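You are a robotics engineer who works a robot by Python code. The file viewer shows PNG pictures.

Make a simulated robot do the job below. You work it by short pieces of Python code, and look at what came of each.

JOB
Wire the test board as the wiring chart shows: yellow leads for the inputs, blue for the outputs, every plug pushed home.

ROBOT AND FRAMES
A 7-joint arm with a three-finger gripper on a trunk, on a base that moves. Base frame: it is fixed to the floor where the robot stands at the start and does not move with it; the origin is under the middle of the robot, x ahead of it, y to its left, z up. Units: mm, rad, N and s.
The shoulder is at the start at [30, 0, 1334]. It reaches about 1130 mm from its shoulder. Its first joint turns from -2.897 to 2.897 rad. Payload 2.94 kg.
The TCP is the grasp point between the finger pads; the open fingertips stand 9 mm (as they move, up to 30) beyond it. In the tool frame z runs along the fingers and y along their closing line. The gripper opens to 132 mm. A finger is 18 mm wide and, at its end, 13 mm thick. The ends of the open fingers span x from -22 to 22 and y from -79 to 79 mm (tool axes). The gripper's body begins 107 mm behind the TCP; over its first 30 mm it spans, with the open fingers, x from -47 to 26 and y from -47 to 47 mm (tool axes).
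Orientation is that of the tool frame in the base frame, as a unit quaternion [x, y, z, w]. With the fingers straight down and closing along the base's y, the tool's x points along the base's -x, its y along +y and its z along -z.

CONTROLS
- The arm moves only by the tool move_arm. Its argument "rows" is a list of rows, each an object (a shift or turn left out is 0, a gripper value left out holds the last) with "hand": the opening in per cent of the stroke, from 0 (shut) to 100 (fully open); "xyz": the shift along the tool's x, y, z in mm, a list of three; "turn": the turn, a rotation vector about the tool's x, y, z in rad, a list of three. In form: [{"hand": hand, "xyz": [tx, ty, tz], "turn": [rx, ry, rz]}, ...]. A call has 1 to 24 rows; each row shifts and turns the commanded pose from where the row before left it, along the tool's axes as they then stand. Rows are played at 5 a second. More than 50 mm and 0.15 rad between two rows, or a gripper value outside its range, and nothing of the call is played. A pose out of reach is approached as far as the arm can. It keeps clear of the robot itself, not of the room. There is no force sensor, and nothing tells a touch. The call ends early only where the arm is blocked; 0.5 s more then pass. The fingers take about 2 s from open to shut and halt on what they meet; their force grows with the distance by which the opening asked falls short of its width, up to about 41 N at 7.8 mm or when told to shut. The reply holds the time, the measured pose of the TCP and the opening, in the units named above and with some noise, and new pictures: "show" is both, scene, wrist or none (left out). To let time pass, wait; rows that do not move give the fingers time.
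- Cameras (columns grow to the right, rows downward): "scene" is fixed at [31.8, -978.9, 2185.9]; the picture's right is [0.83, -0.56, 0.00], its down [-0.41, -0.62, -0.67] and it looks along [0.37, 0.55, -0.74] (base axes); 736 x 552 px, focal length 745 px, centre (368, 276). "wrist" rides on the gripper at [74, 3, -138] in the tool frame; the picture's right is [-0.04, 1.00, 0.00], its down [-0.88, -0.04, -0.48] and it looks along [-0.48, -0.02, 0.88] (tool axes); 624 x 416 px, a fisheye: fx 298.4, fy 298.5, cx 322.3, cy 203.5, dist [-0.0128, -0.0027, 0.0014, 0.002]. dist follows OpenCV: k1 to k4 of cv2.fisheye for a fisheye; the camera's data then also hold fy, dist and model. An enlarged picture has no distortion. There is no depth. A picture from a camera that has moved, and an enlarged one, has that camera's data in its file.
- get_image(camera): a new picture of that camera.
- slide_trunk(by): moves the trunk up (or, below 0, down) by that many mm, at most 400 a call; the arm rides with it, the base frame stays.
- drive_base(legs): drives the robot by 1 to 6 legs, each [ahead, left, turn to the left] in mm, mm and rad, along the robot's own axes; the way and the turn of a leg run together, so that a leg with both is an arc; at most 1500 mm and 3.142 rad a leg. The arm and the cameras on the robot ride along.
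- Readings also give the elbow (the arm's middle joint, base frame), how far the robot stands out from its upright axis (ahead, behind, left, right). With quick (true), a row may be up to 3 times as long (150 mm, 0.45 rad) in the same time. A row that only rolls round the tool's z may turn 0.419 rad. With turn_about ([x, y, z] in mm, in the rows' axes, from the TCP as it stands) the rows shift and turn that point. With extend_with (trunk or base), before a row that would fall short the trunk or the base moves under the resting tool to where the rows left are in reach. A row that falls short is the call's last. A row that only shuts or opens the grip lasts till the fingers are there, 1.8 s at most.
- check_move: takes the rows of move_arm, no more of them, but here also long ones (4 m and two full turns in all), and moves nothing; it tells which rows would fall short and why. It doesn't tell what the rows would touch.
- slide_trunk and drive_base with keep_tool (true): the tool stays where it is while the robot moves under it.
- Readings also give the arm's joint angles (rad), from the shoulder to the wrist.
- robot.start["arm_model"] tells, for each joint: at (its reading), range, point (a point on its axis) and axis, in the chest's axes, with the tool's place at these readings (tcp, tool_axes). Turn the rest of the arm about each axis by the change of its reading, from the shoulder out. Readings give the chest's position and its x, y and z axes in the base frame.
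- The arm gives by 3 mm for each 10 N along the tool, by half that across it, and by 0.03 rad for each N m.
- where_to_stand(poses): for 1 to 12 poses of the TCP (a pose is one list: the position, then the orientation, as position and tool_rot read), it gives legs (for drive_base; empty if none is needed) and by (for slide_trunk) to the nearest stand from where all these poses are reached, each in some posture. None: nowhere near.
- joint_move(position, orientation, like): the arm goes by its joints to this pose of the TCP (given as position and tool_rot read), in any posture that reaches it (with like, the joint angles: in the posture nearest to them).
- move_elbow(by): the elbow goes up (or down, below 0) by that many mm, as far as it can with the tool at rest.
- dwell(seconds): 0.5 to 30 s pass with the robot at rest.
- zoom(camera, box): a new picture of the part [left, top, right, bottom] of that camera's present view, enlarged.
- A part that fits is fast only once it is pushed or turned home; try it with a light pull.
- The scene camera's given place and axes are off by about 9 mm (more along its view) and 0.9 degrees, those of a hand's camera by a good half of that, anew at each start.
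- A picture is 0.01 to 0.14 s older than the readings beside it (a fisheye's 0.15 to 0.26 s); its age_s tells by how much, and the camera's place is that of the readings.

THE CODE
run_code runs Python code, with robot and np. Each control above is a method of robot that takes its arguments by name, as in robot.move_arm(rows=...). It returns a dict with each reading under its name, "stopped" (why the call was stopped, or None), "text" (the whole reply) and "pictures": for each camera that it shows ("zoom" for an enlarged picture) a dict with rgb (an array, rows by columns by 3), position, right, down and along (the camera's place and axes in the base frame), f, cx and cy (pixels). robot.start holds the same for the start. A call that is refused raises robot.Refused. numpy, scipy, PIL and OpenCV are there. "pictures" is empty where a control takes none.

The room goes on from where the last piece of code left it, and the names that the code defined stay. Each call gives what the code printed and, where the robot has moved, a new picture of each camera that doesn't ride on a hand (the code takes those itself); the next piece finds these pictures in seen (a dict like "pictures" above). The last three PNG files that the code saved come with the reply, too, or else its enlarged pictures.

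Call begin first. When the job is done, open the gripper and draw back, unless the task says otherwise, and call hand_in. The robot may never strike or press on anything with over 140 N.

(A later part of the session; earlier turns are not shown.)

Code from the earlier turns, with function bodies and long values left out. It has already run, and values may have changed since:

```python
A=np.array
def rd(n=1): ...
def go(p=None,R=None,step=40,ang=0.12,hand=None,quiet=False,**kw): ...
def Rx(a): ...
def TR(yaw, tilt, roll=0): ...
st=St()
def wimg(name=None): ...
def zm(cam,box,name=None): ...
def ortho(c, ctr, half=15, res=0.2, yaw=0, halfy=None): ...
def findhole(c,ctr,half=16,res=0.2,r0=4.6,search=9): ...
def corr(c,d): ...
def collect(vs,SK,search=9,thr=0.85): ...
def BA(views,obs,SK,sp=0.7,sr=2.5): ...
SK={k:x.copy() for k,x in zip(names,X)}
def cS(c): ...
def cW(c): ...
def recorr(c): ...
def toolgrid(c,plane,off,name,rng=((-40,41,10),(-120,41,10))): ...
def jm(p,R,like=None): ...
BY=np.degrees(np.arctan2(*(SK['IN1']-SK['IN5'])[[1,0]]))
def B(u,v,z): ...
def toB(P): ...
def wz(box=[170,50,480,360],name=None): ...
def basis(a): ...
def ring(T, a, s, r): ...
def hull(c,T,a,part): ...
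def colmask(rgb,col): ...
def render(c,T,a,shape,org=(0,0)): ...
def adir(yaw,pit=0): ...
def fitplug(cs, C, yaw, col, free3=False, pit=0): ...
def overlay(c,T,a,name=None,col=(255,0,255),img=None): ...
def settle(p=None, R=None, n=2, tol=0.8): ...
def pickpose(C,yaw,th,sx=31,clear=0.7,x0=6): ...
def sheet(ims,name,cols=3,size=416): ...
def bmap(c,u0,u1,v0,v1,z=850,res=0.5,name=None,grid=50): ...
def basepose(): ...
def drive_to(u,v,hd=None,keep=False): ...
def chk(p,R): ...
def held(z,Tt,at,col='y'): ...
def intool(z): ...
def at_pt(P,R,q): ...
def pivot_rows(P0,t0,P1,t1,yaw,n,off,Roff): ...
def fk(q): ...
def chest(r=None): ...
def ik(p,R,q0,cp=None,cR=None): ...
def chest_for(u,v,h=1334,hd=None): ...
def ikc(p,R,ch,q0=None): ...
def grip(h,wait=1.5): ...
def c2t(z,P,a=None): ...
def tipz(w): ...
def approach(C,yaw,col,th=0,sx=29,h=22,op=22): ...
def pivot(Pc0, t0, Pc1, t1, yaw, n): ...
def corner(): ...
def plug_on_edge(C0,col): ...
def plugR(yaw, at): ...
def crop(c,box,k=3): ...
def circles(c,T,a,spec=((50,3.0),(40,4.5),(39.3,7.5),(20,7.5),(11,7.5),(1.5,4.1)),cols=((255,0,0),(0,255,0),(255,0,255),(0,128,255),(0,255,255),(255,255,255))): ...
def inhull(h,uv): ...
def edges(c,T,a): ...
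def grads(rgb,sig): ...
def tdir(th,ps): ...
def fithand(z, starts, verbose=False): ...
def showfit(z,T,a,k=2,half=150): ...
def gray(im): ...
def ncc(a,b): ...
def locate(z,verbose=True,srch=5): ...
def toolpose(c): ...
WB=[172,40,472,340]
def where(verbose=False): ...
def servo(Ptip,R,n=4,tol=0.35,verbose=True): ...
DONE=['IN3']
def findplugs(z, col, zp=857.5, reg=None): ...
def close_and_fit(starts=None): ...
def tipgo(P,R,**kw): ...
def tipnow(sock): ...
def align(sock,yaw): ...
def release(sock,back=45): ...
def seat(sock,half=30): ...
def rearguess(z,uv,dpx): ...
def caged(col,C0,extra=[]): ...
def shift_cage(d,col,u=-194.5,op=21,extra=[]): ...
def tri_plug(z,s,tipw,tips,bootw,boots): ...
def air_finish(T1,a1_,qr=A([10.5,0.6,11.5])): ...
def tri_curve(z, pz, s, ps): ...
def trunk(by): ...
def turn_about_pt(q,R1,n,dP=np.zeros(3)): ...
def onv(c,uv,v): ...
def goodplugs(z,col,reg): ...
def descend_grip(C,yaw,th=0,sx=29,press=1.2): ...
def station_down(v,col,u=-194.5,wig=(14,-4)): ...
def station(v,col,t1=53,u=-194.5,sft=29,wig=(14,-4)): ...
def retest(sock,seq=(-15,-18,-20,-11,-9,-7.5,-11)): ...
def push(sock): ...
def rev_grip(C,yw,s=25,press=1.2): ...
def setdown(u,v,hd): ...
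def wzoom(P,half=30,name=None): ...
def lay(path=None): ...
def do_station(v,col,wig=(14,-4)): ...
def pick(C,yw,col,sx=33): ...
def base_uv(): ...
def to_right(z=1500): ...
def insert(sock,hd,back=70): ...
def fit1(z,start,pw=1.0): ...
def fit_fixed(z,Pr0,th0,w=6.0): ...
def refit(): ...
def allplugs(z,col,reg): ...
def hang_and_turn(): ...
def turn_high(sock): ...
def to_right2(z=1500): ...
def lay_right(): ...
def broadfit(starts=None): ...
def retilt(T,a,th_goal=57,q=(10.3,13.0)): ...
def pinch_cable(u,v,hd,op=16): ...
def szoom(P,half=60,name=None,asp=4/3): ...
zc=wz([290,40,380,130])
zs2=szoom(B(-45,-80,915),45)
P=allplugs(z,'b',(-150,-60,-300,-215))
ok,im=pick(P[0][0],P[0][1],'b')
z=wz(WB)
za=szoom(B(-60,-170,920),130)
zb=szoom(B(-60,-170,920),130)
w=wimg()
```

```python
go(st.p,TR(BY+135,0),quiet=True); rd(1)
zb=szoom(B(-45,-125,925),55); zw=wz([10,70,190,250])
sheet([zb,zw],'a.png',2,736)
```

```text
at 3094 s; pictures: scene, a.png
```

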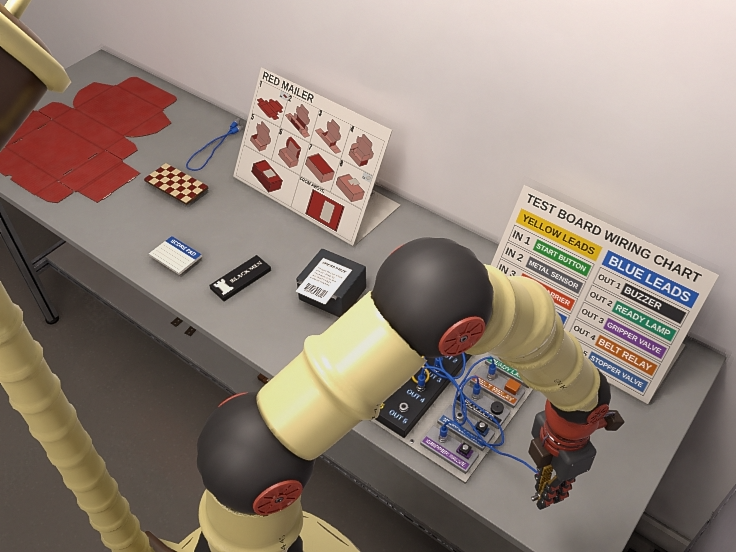

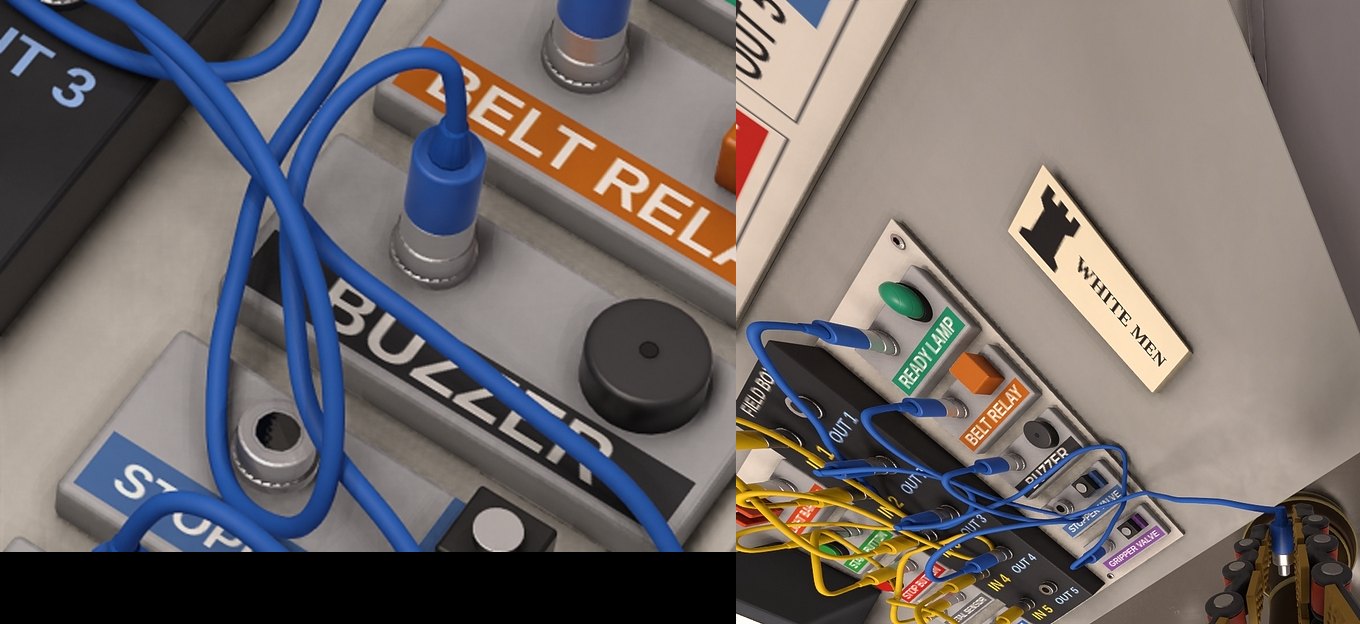

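```python
for u,v,z,h in [(-120,-380,1060,135),(-30,-390,1090,135),(30,-345,1150,135)]:
    go(B(u,v,z),TR(BY+h,0),step=10,quiet=True)
print(rd(1)[2],st.last['joint angles'],st.stopped)
zb=szoom(B(-30,-200,960),170); w=wimg()
sheet([zb,w],'a.png',2,736)
```

```text
go [ 640.86 -674.73 1060.  ] err [-0.46 20.63 -1.6 ] rot err mrad [-26.   2. 255.] open 14.6 q [0.407, 0.271, 0.553, 1.658, -0.04, 0.653, -2.991]
go [ 729.42 -655.78 1090.  ] err [-7.32 42.98 -1.  ] rot err mrad [-26.   2. 255.] open 14.6 q [0.328, 0.398, 0.459, 1.454, -0.033, 0.824, -2.922]
go [ 772.13 -594.13 1150.  ] err [-22.63  53.63  -2.9 ] rot err mrad [-27.   0. 253.] open 14.6 q [0.218, 0.412, 0.382, 1.361, -0.03, 0.983, -2.817]
14.6 [0.218, 0.41, 0.384, 1.363, -0.03, 0.981, -2.817] False
at 3101 s; pictures: scene, a.png
```

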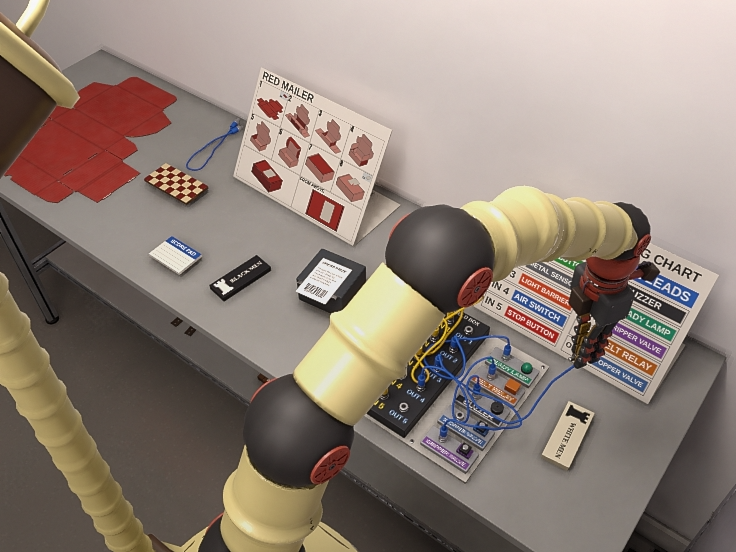

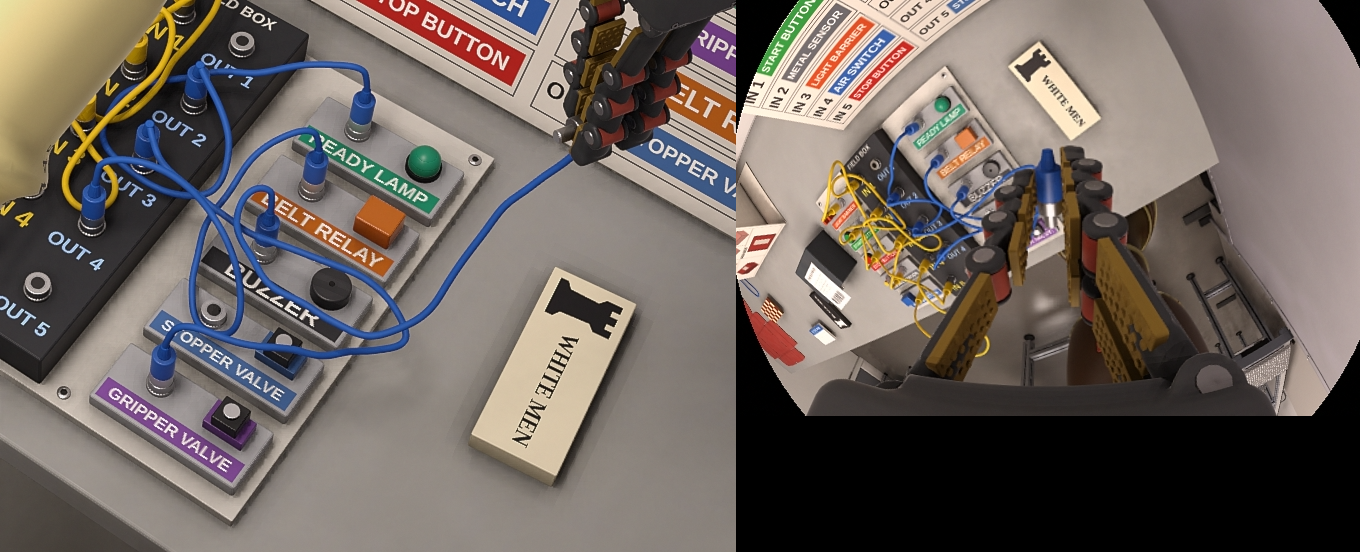

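```python
pm,Rm,o=rd(4); st.p,st.R=pm.copy(),Rm.copy(); print(toB(pm))
go(B(20,-310,1170),TR(BY+110,0),step=10); 
go(B(30,-300,1190),TR(BY+85,0),step=10); print(rd(1)[2])
zb=szoom(B(-30,-200,960),170); w=wimg()
sheet([zb,w],'a.png',2,736)
```

```text
[  23.96 -286.78 1145.8 ]
go [ 751.58 -564.08 1170.  ] err [1.92 0.08 1.3 ] rot err mrad [-4.  2.  3.] open 14.6 q [0.265, 0.394, 0.36, 1.34, -0.002, 1.047, -2.19]
go [ 757.91 -551.44 1190.  ] err [2.79 0.14 0.4 ] rot err mrad [ 4.  2. -0.] open 14.7 q [0.248, 0.4, 0.332, 1.3, 0.007, 1.108, -1.742]
14.7
at 3107 s; pictures: scene, a.png
```

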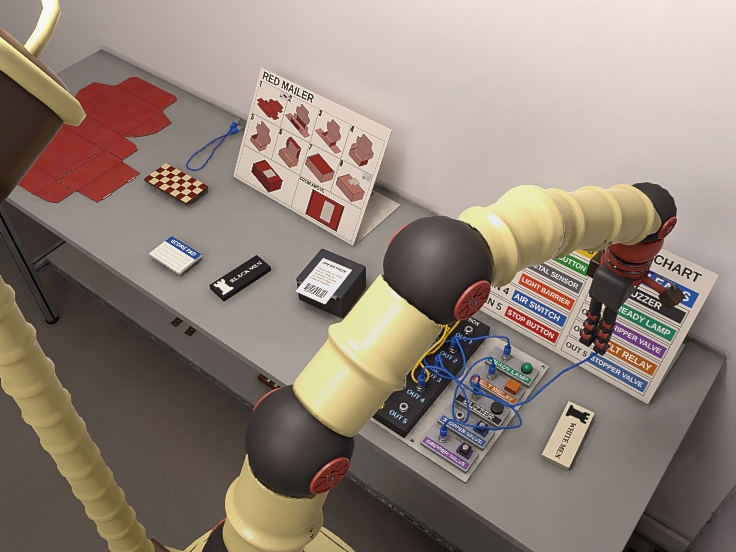

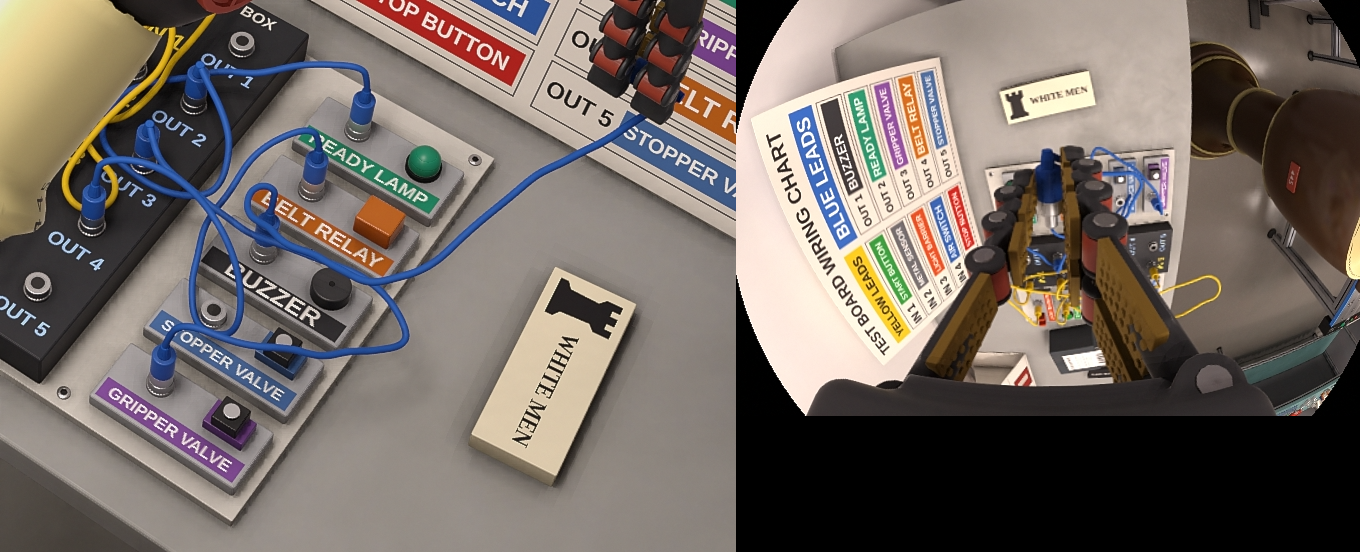

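```python
for u,v,z,h in [(45,-320,1130,88),(25,-335,1060,92),(-50,-320,1000,100)]:
    go(B(u,v,z),TR(BY+h,0),step=10,quiet=True)
w0=wimg()
for u,v,z,h in [(-130,-285,950,105),(-195,-245,910,100)]:
    go(B(u,v,z),TR(BY+h,0),step=10,quiet=True)
print(rd(1)[2],st.last['joint angles'])
zb=szoom(B(-90,-230,900),140); w=wimg()
sheet([w0,w,zb],'a.png',2,736)
```

```text
14.4 [0.248, 0.243, 0.771, 1.831, 0.003, 0.297, -2.002]
at 3118 s; pictures: scene, a.png
```

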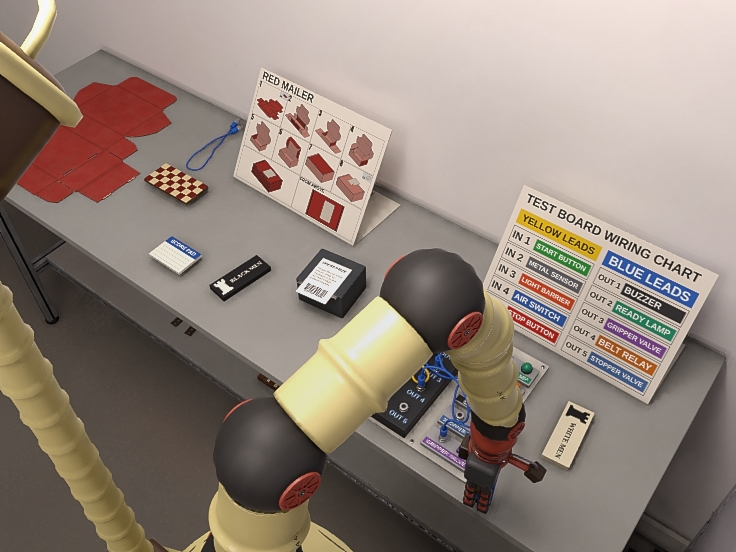

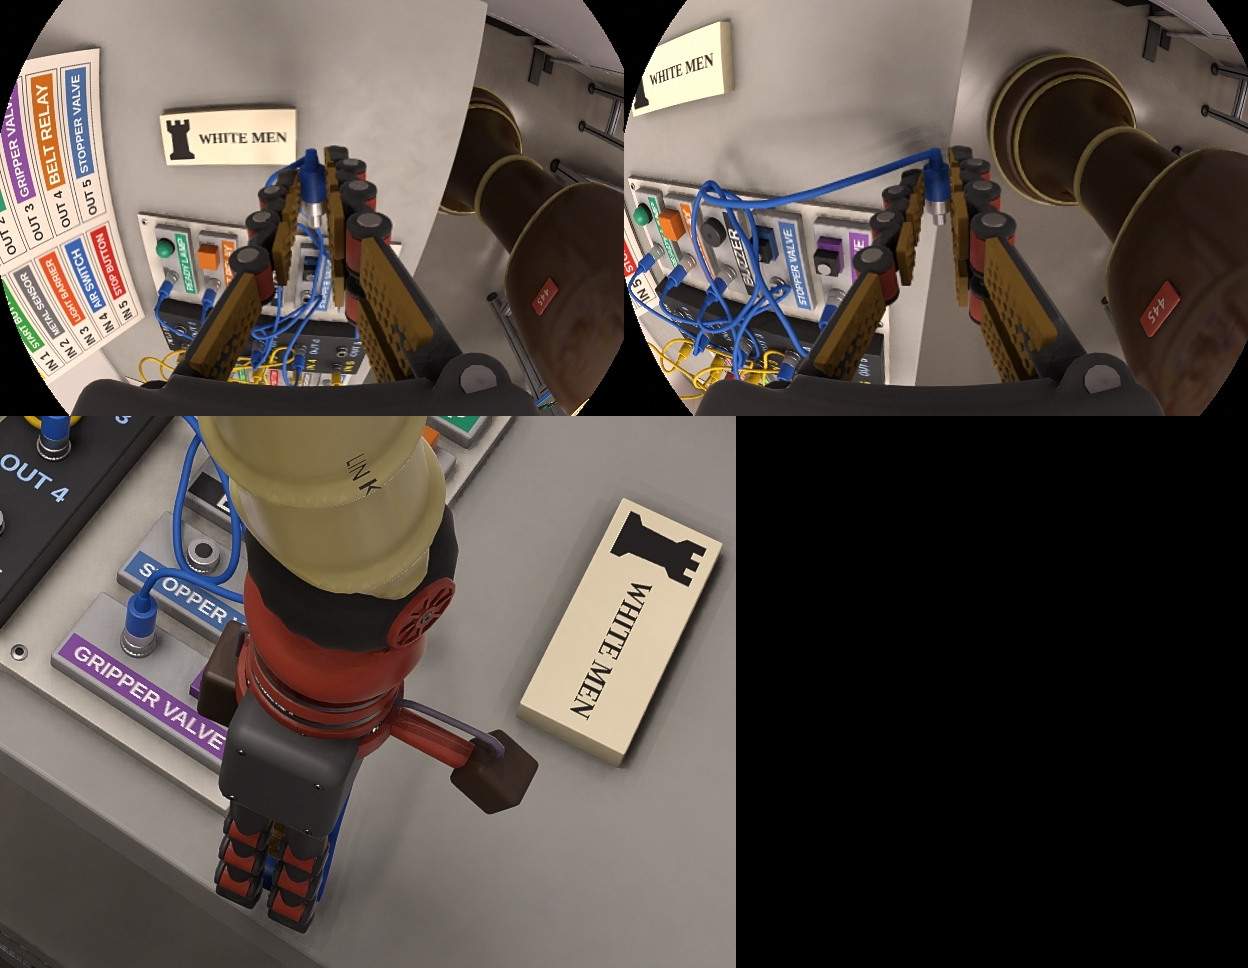

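```python
go(B(-194,-198,903),TR(BY+92,0),step=10,quiet=True); rd(1)
dz=1140-st.last['chest position'][2]
if dz<-20: r=robot.slide_trunk(by=float(dz),keep_tool=True); print(r['stopped'])
print(toB(rd(2)[0]),toB(st.p),st.last['joint angles'])
w=wimg()
d,ims=do_station(-206,'b',wig=(3,-2))
sheet([w]+ims,'a.png',3,520)
```

```text
None
[-192.75 -197.86  904.8 ] [-194. -198.  903.] [0.143, 0.014, 0.757, 1.888, 0.007, 0.478, -1.763]
corner [-194.17 -206.45  851.9 ]
open 17.4
plug [-193.79 -198.05  857.5 ] 87.7 -349 tool [ 3.39  1.67 21.8 ] [-1.   -0.04 -0.  ] s_foot 35.6
corner [-193.34 -198.68  852.88] [0.609, 0.386, 0.862, 1.499, 0.78, 1.182, -2.8]
in hand: score -68.5 rear [ 9.26  2.7  17.83] theta 53.1 psi -14.7 tip [-13.99  -7.43  48.77] s_corner 11.2
shift forward by 3.7
at 3141 s; pictures: scene, a.png
```

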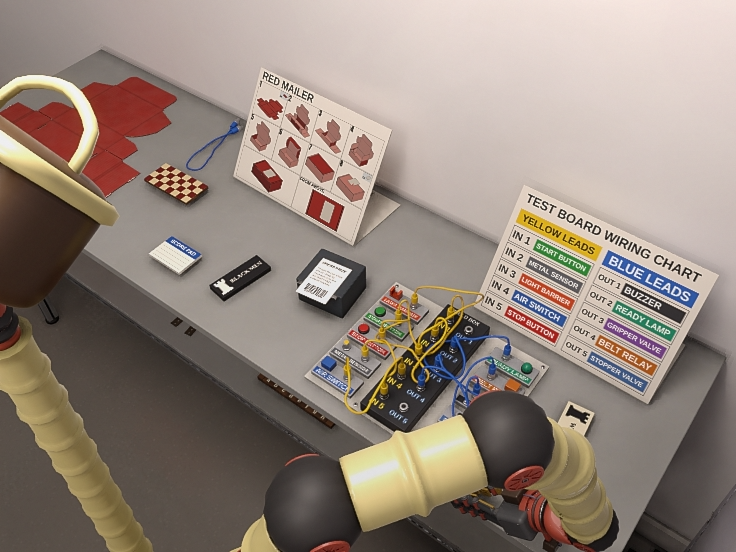

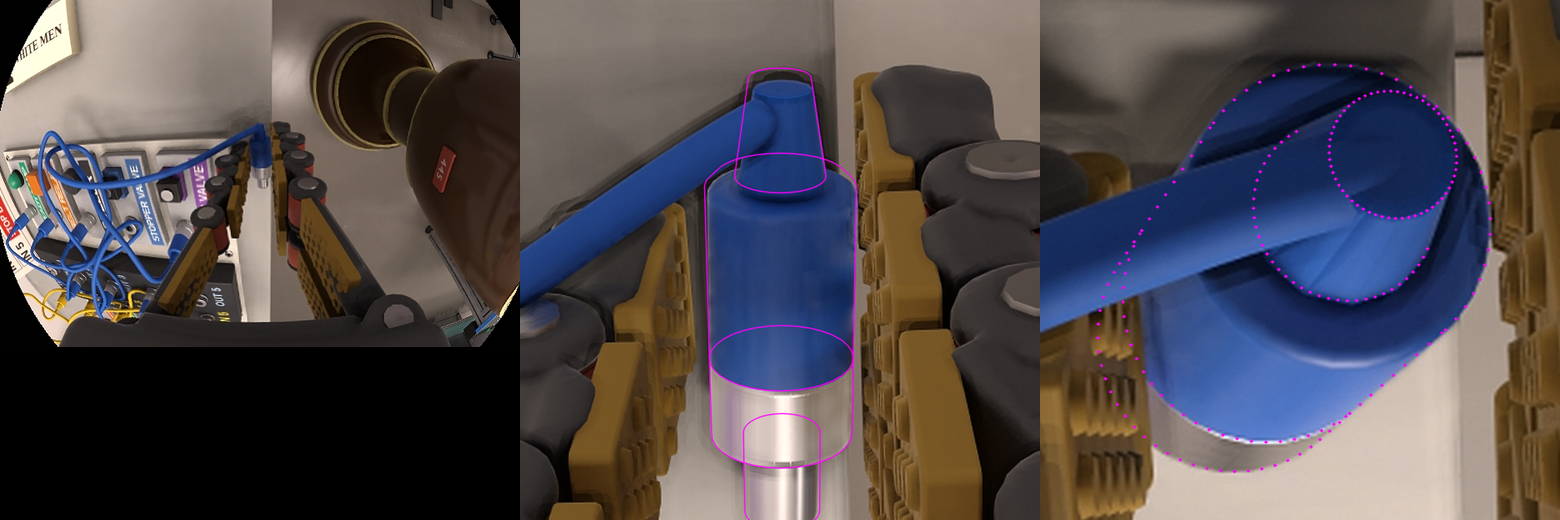

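```python
d,im=shift_cage(3.0,'b',op=14.5,u=-193.5,extra=[(A([10,2.5,14.]),53,-14)])
w=wz([262,120,392,250])
sheet([im,w],'a.png',2,600)
```

```text
[-193.47 -194.5   851.03]
in hand: score -69.6 rear [ 8.27  2.64 16.6 ] theta 53.2 psi -12.7 tip [-15.14  -6.12  47.83] s_corner 11.2
shift forward by 3.3
at 3143 s; pictures: scene, a.png
```

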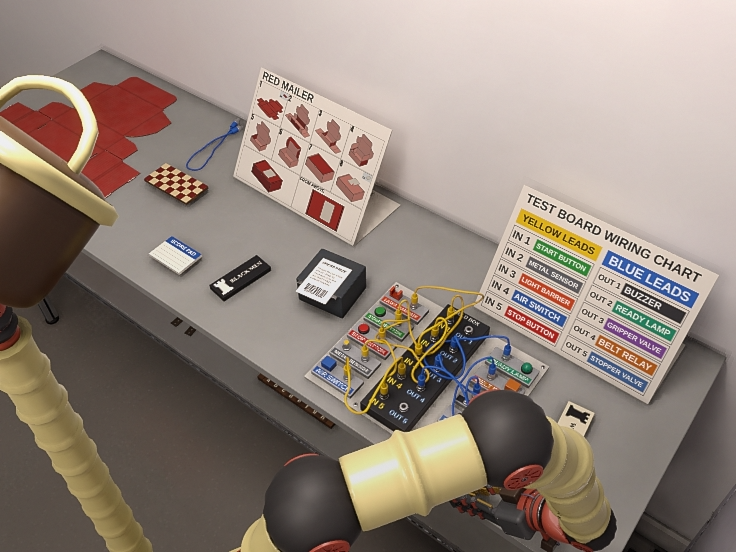

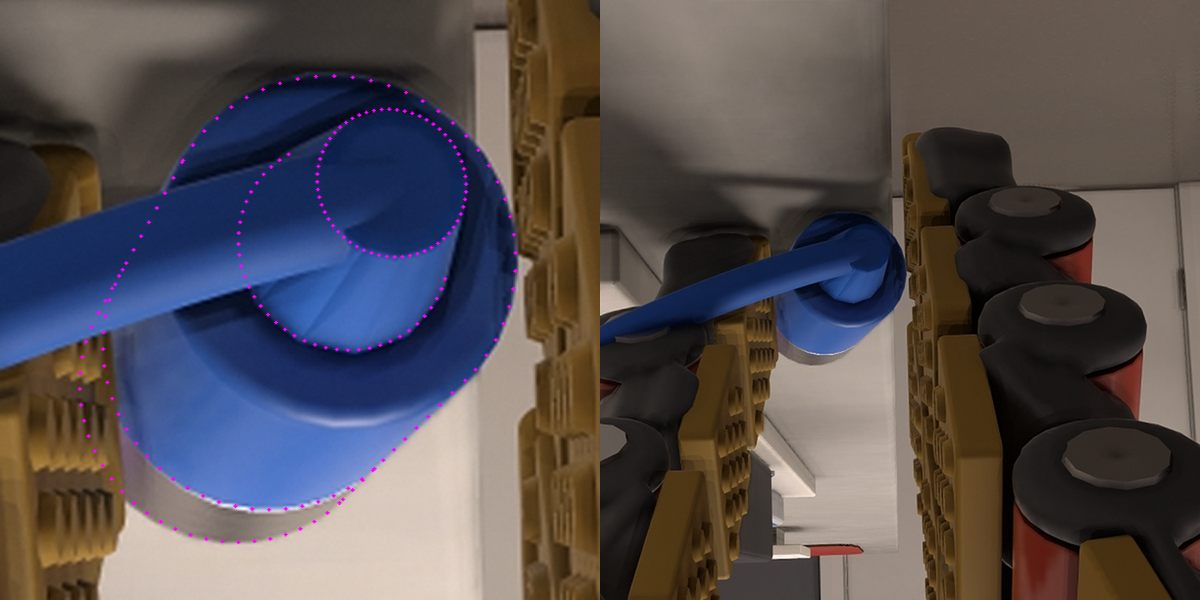

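```python
d,im=shift_cage(5.0,'b',op=17.5,u=-193.5,extra=[(A([10,2.5,14.]),53,-14),(A([10,3.5,14.]),53,-24)])
w=wz([262,120,392,250])
sheet([im,w],'a.png',2,600)
```

```text
[-193.8  -190.87  851.15]
in hand: score -79.1 rear [11.77  1.93 11.62] theta 53.2 psi -11.0 tip [-11.76  -5.71  43.06] s_corner 5.6
shift forward by -2.8
at 3146 s; pictures: scene, a.png
```

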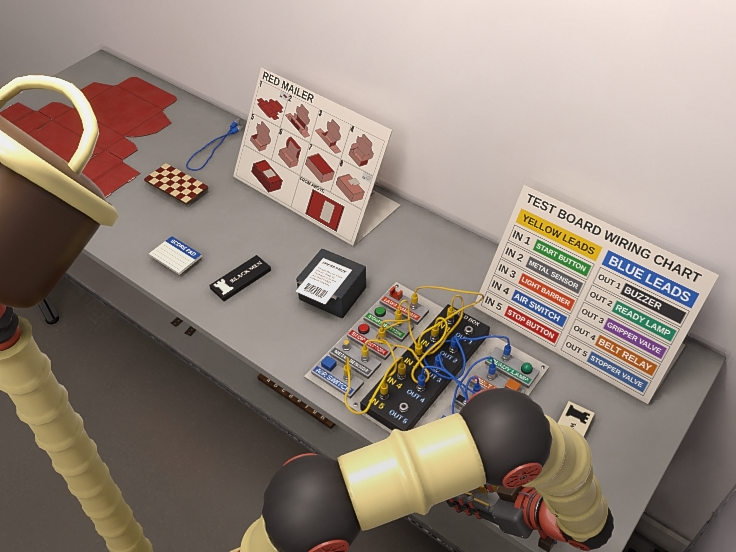

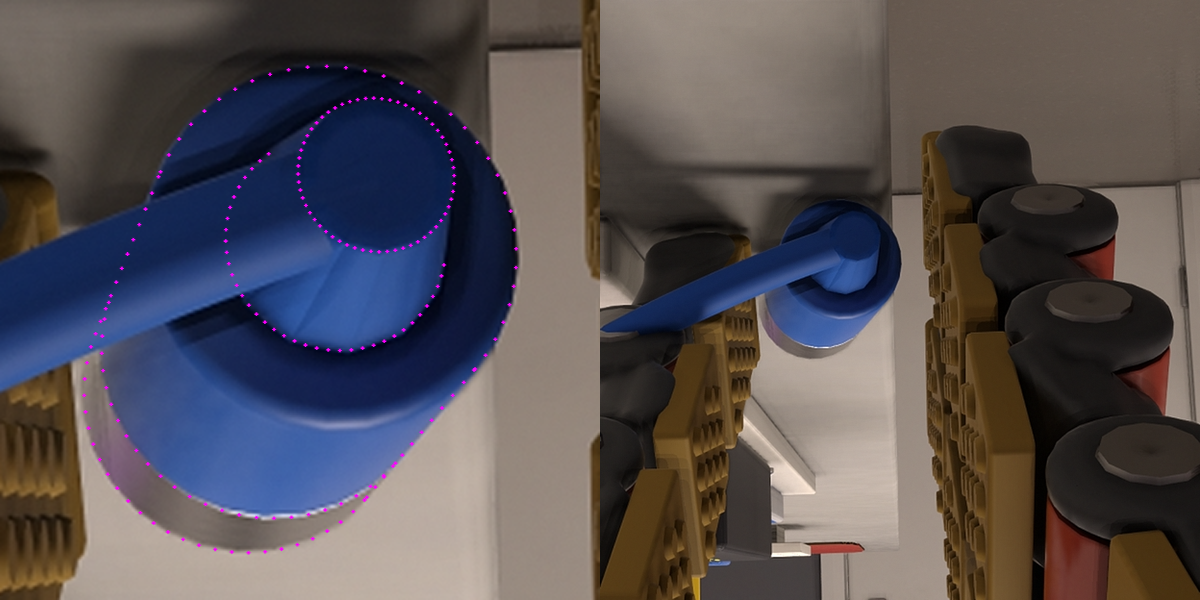

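```python
d,im0=shift_cage(-2.0,'b',op=17.5,u=-194,extra=[(A([10,2.5,14.]),53,-14)])
im=close_and_fit(); w=wz([262,120,392,250])
sheet([im0,im,w],'a.png',3,520)
```

```text
[-193.96 -192.16  849.07]
in hand: score -79.7 rear [11.17  1.5  12.28] theta 53.3 psi -11.1 tip [-12.26  -6.22  43.77] s_corner 6.5
shift forward by -1.9
closed 14.5 lifted 14.5
in hand: score -73.2 rear [11.54  0.9  11.09] theta 53.6 psi -0.2 tip [-12.2    0.77  43.29] s_corner 6.2
at 3152 s; pictures: scene, a.png
```

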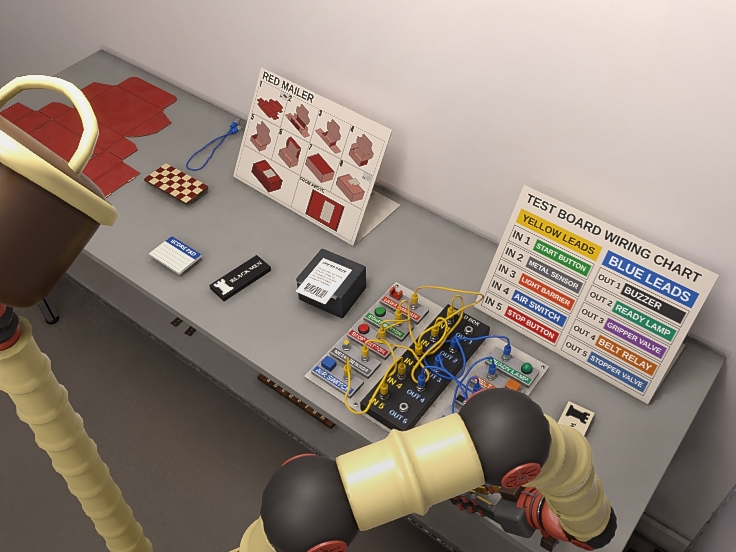

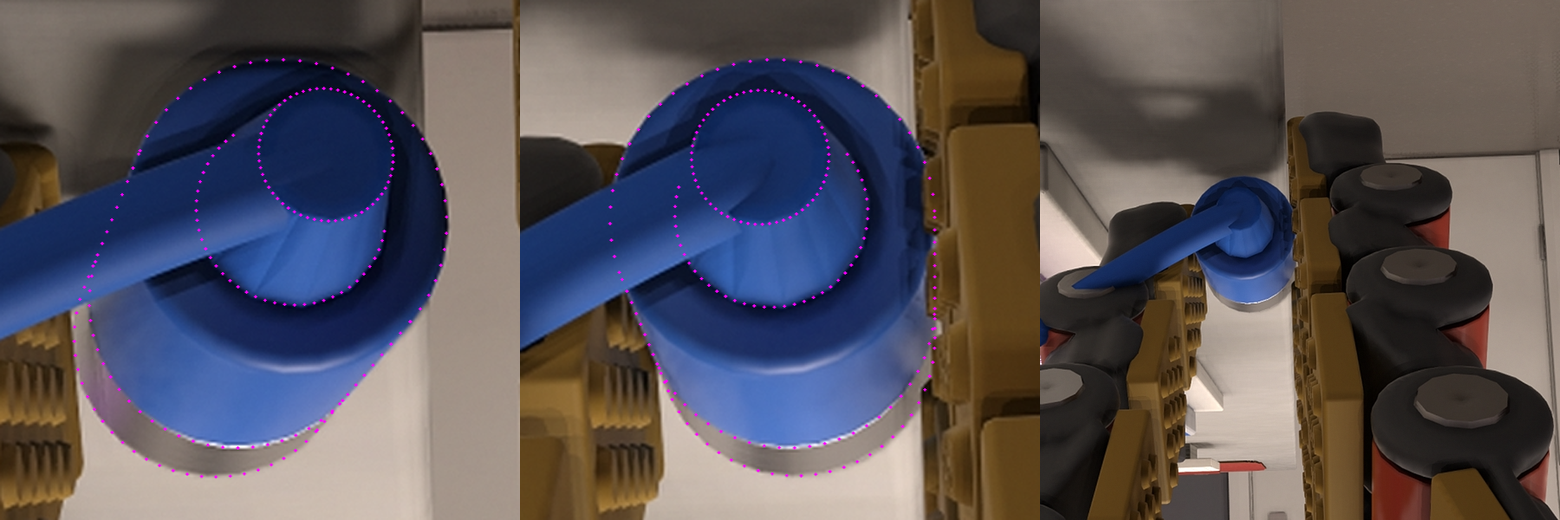

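```python
go(st.p+A([0,0,50]),step=15,quiet=True)
tipgo(B(-170,-150,990),TR(BY+90,25),step=15,quiet=True)
trunk(110)
tipgo(B(-80,0,1160),TR(BY+90,5),step=15,quiet=True)
w0=wimg()
tipgo(B(60,60,1180),TR(BY+50,0),step=15,quiet=True)
print(st.stopped,st.last['joint angles'])
T,a,im=refit(); w=wimg(); z2=szoom(B(30,-60,1000),200)
sheet([w0,w,im,z2],'a.png',2,700)
```

```text
chest z 1274.9 tool [-166.69 -179.56 1136.15]
False [-0.281, 0.419, 0.367, 1.161, -0.005, 1.185, -0.597]
kept depth: score -69.8 rear [10.69  0.62 11.45] theta 54.1 psi 0.9 tip [-12.74   1.23  43.86]
at 3165 s; pictures: scene, a.png
```

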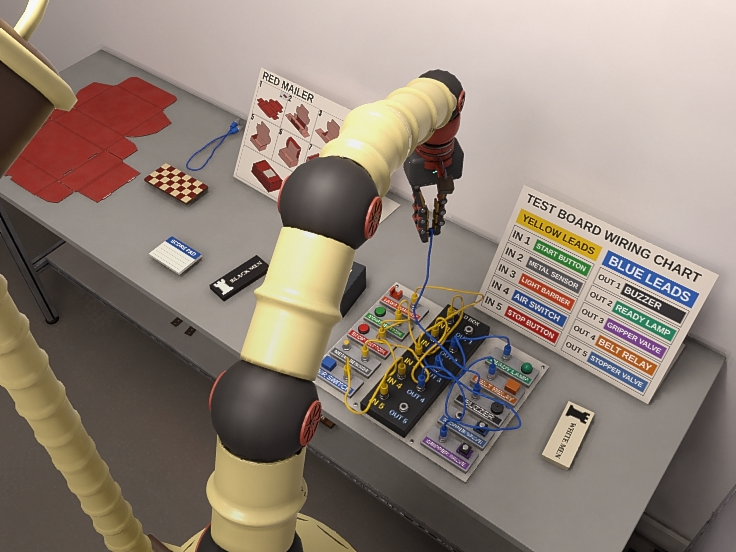

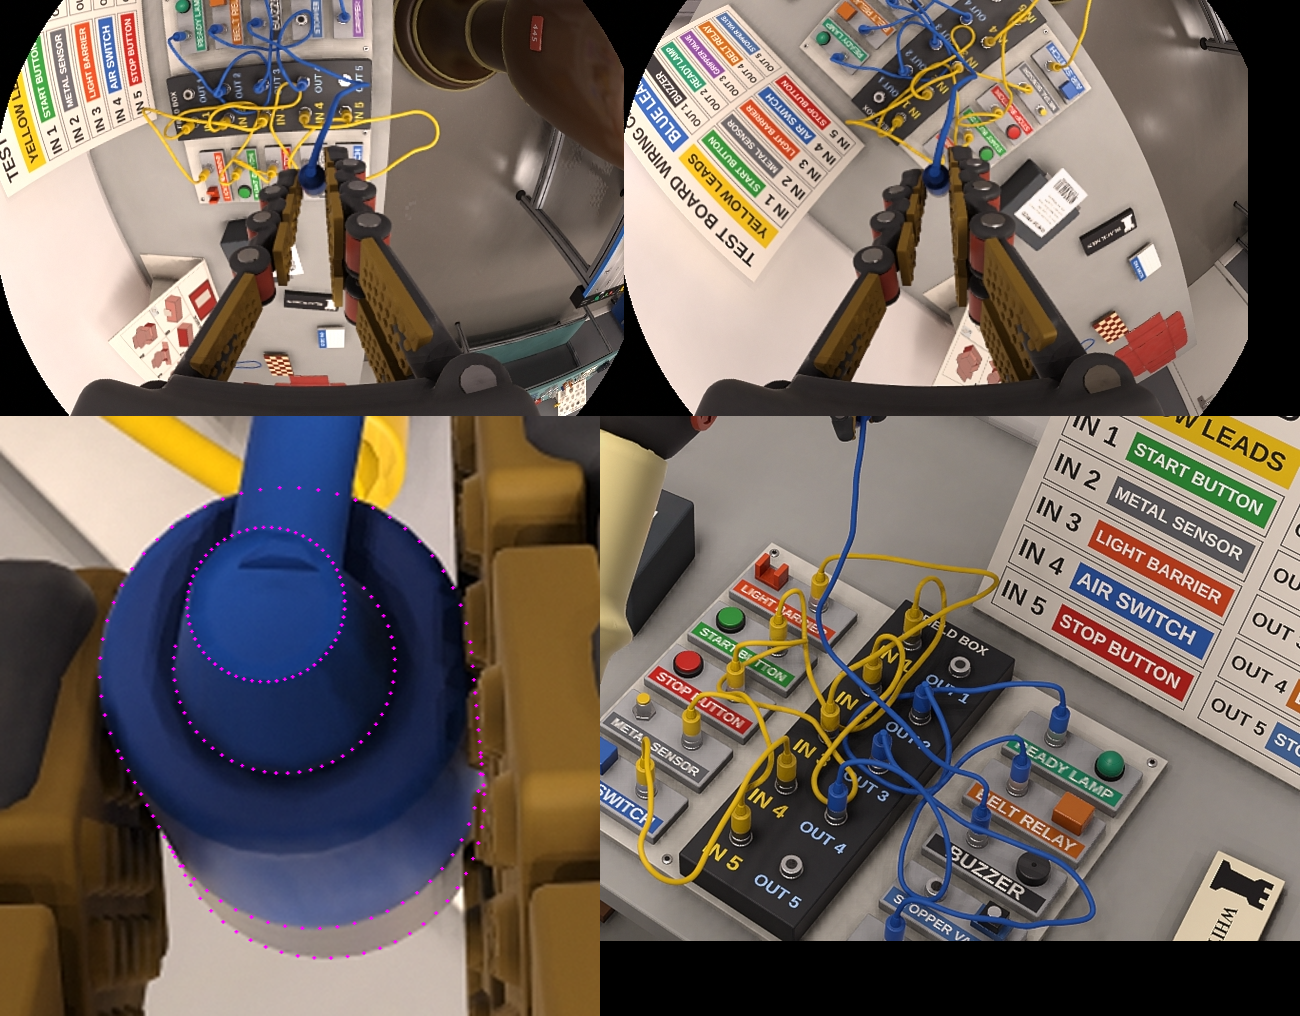

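```python
st.Tt,st.at=T,a
tipgo(B(125,10,1150),TR(BY+5,-10),step=12,ang=0.1,quiet=True)
tipgo(B(135,-50,1100),TR(BY-45,-25),step=12,ang=0.1,quiet=True)
tipgo(B(125,-50,1035),plugR(BY-78,st.at),step=12,ang=0.1,quiet=True)
w0=wimg(); z0=szoom(B(110,-60,1000),170)
tipgo(B(120,-26,975),plugR(BY-80,st.at),step=10,quiet=True)
print(st.stopped,st.last['joint angles'])
T,a,im=refit(); w=wimg(); z2=szoom(B(90,-40,950),110)
sheet([w0,z0,w,z2],'a.png',2,700)
```

```text
False [0.073, 0.88, 0.365, 0.963, 0.654, 1.203, 0.993]
kept depth: score -71.6 rear [10.68  0.61 11.45] theta 54.1 psi 1.1 tip [-12.78   1.39  43.84]
at 3176 s; pictures: scene, a.png
```

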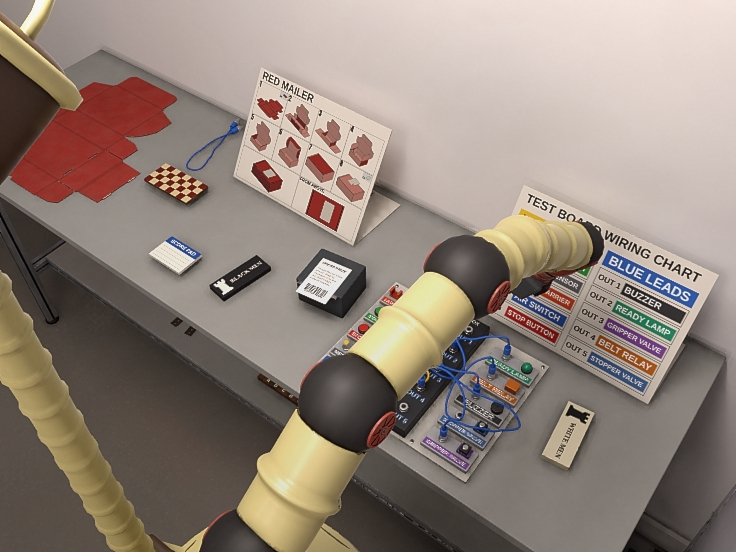

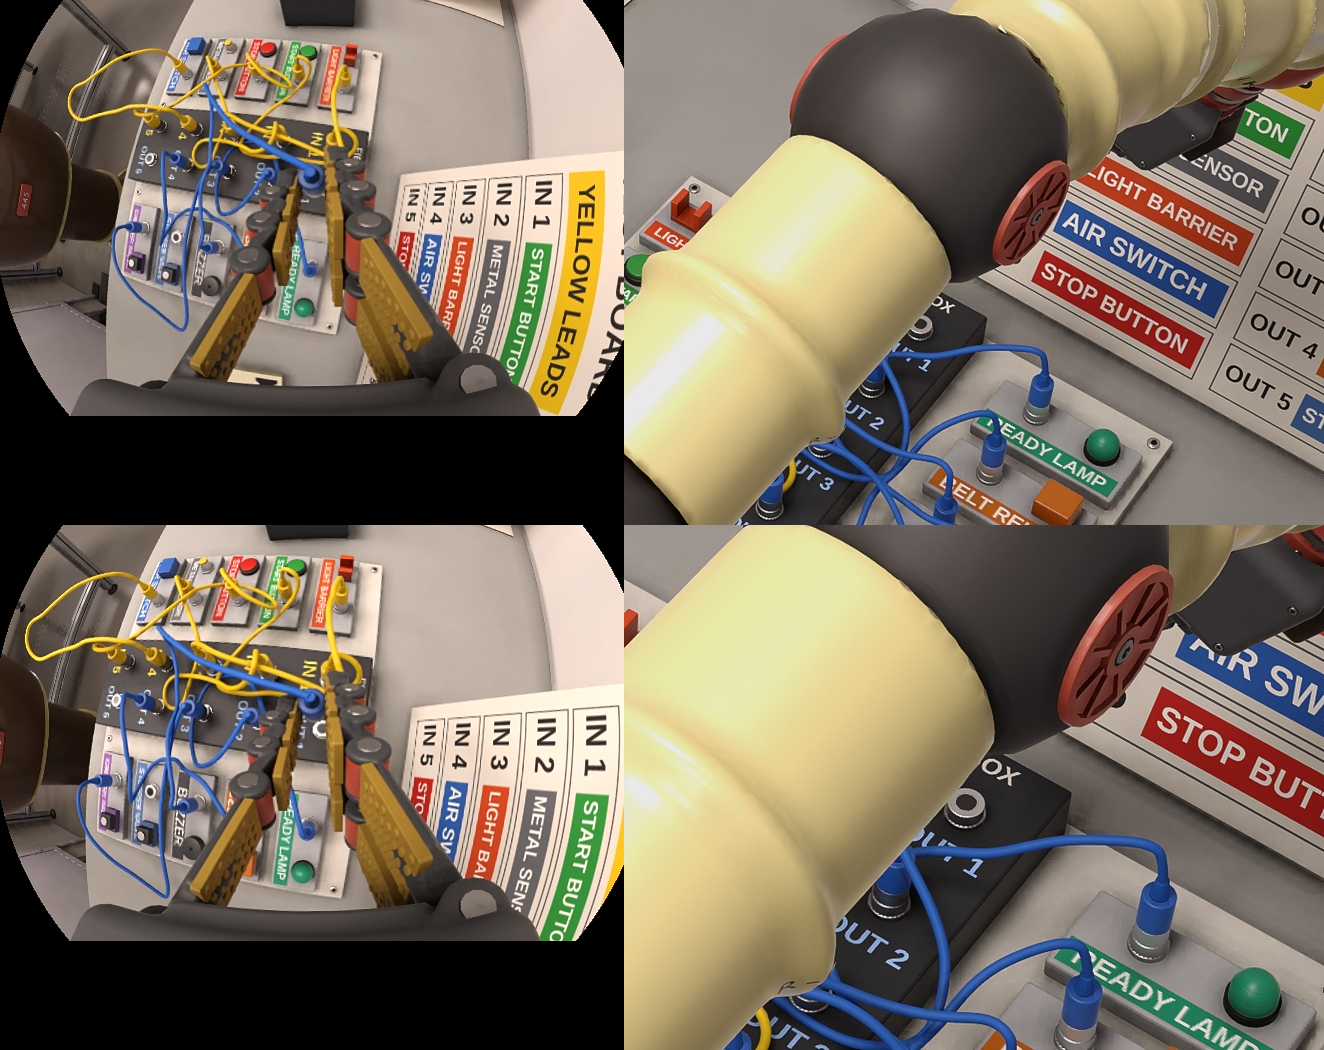

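```python
ims=[wz([252,110,402,260])]
tipgo(B(120,-25,945),plugR(BY-82,st.at),step=8,quiet=True); rd(1); ims.append(wz([252,110,402,260]))
tipgo(B(120,-24,918),plugR(BY-82,st.at),step=8,quiet=True); rd(1); ims.append(wz([252,110,402,260]))
ims.append(szoom(SK['OUT1']+A([0,0,20]),65))
T,a,im=refit()
sheet(ims,'a.png',2,640)
```

```text
kept depth: score -71.6 rear [10.71  0.63 11.41] theta 54.1 psi 1.1 tip [-12.76   1.38  43.79]
at 3179 s; pictures: scene, a.png
```

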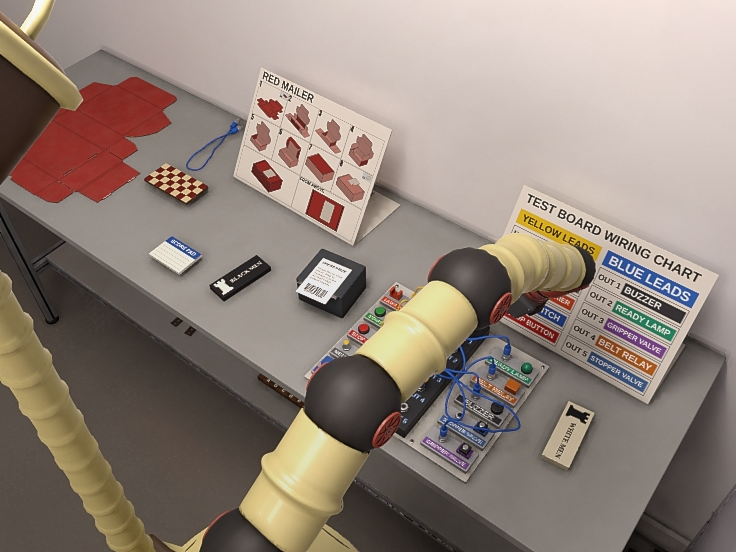

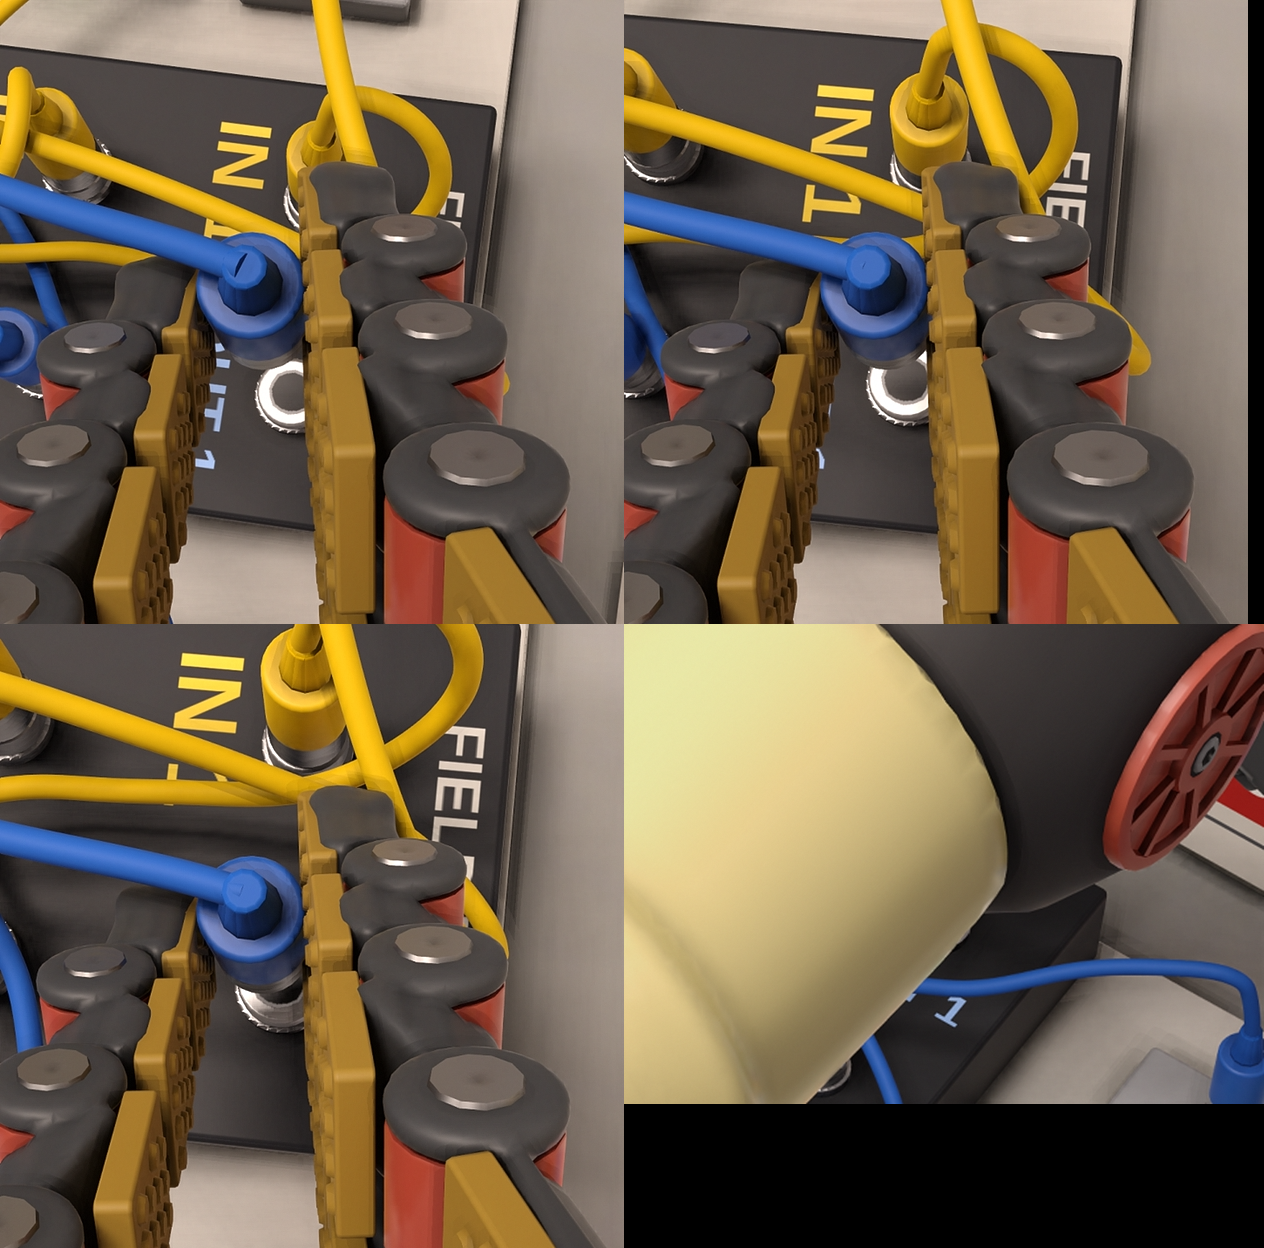

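```python
im=align('OUT1',BY-82)
ok=push('OUT1'); print(ok)
z1=wz([262,120,392,250])
sheet([im,z1],'a.png',2,560)
```

```text
kept depth: score -71.1 rear [10.7   0.63 11.43] theta 54.0 psi 1.1 tip [-12.78   1.37  43.8 ]
aligned [-0.2  -0.27 -0.09]
[(0, [0.3, 0.3, -0.0]), (-3, [-0.0, -0.3, -2.3]), (-6, [-0.1, -0.3, -4.6]), (-9, [-0.0, -0.2, -5.7]), (-12, [-0.0, -0.2, -6.9]), (-15, [0.0, -0.1, -11.1]), (-18, [-0.1, -0.2, -11.0])]
kept depth: score -74.8 rear [10.7   0.65 11.42] theta 54.1 psi 1.0 tip [-12.74   1.37  43.83]
home -11.0, under pull -11.3, pushed again -11.5, rest -11.4, slip -0.0
True
at 3194 s; pictures: scene, a.png
```

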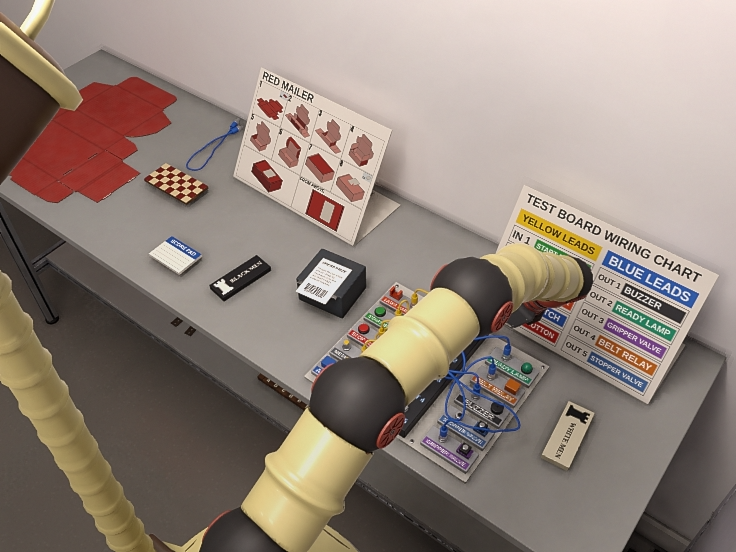

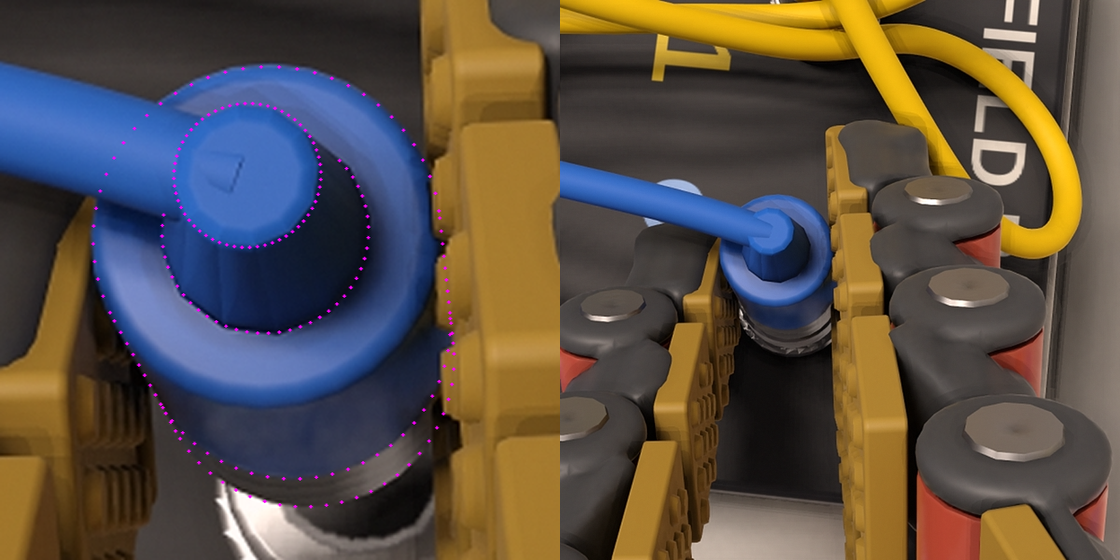

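```python
release('OUT1',70); w0=wimg()
go(st.p+A([0,0,60]),step=15,quiet=True)
go(B(-70,-230,1110),TR(BY-90,-25),step=20,quiet=True); rd(2)
zw=wz([172,0,472,300]); zs=szoom(B(-60,-100,920),130)
sheet([w0,zw,zs],'a.png',3,700); print(DONE)
```

```text
['IN3', 'LIGHT', 'START', 'IN1', 'METAL', 'IN2', 'IN4', 'AIR', 'STOP', 'IN5', 'READY', 'OUT2', 'BELT', 'OUT4', 'GRIP', 'OUT3', 'BUZZ', 'OUT1']
at 3204 s; pictures: scene, a.png
```

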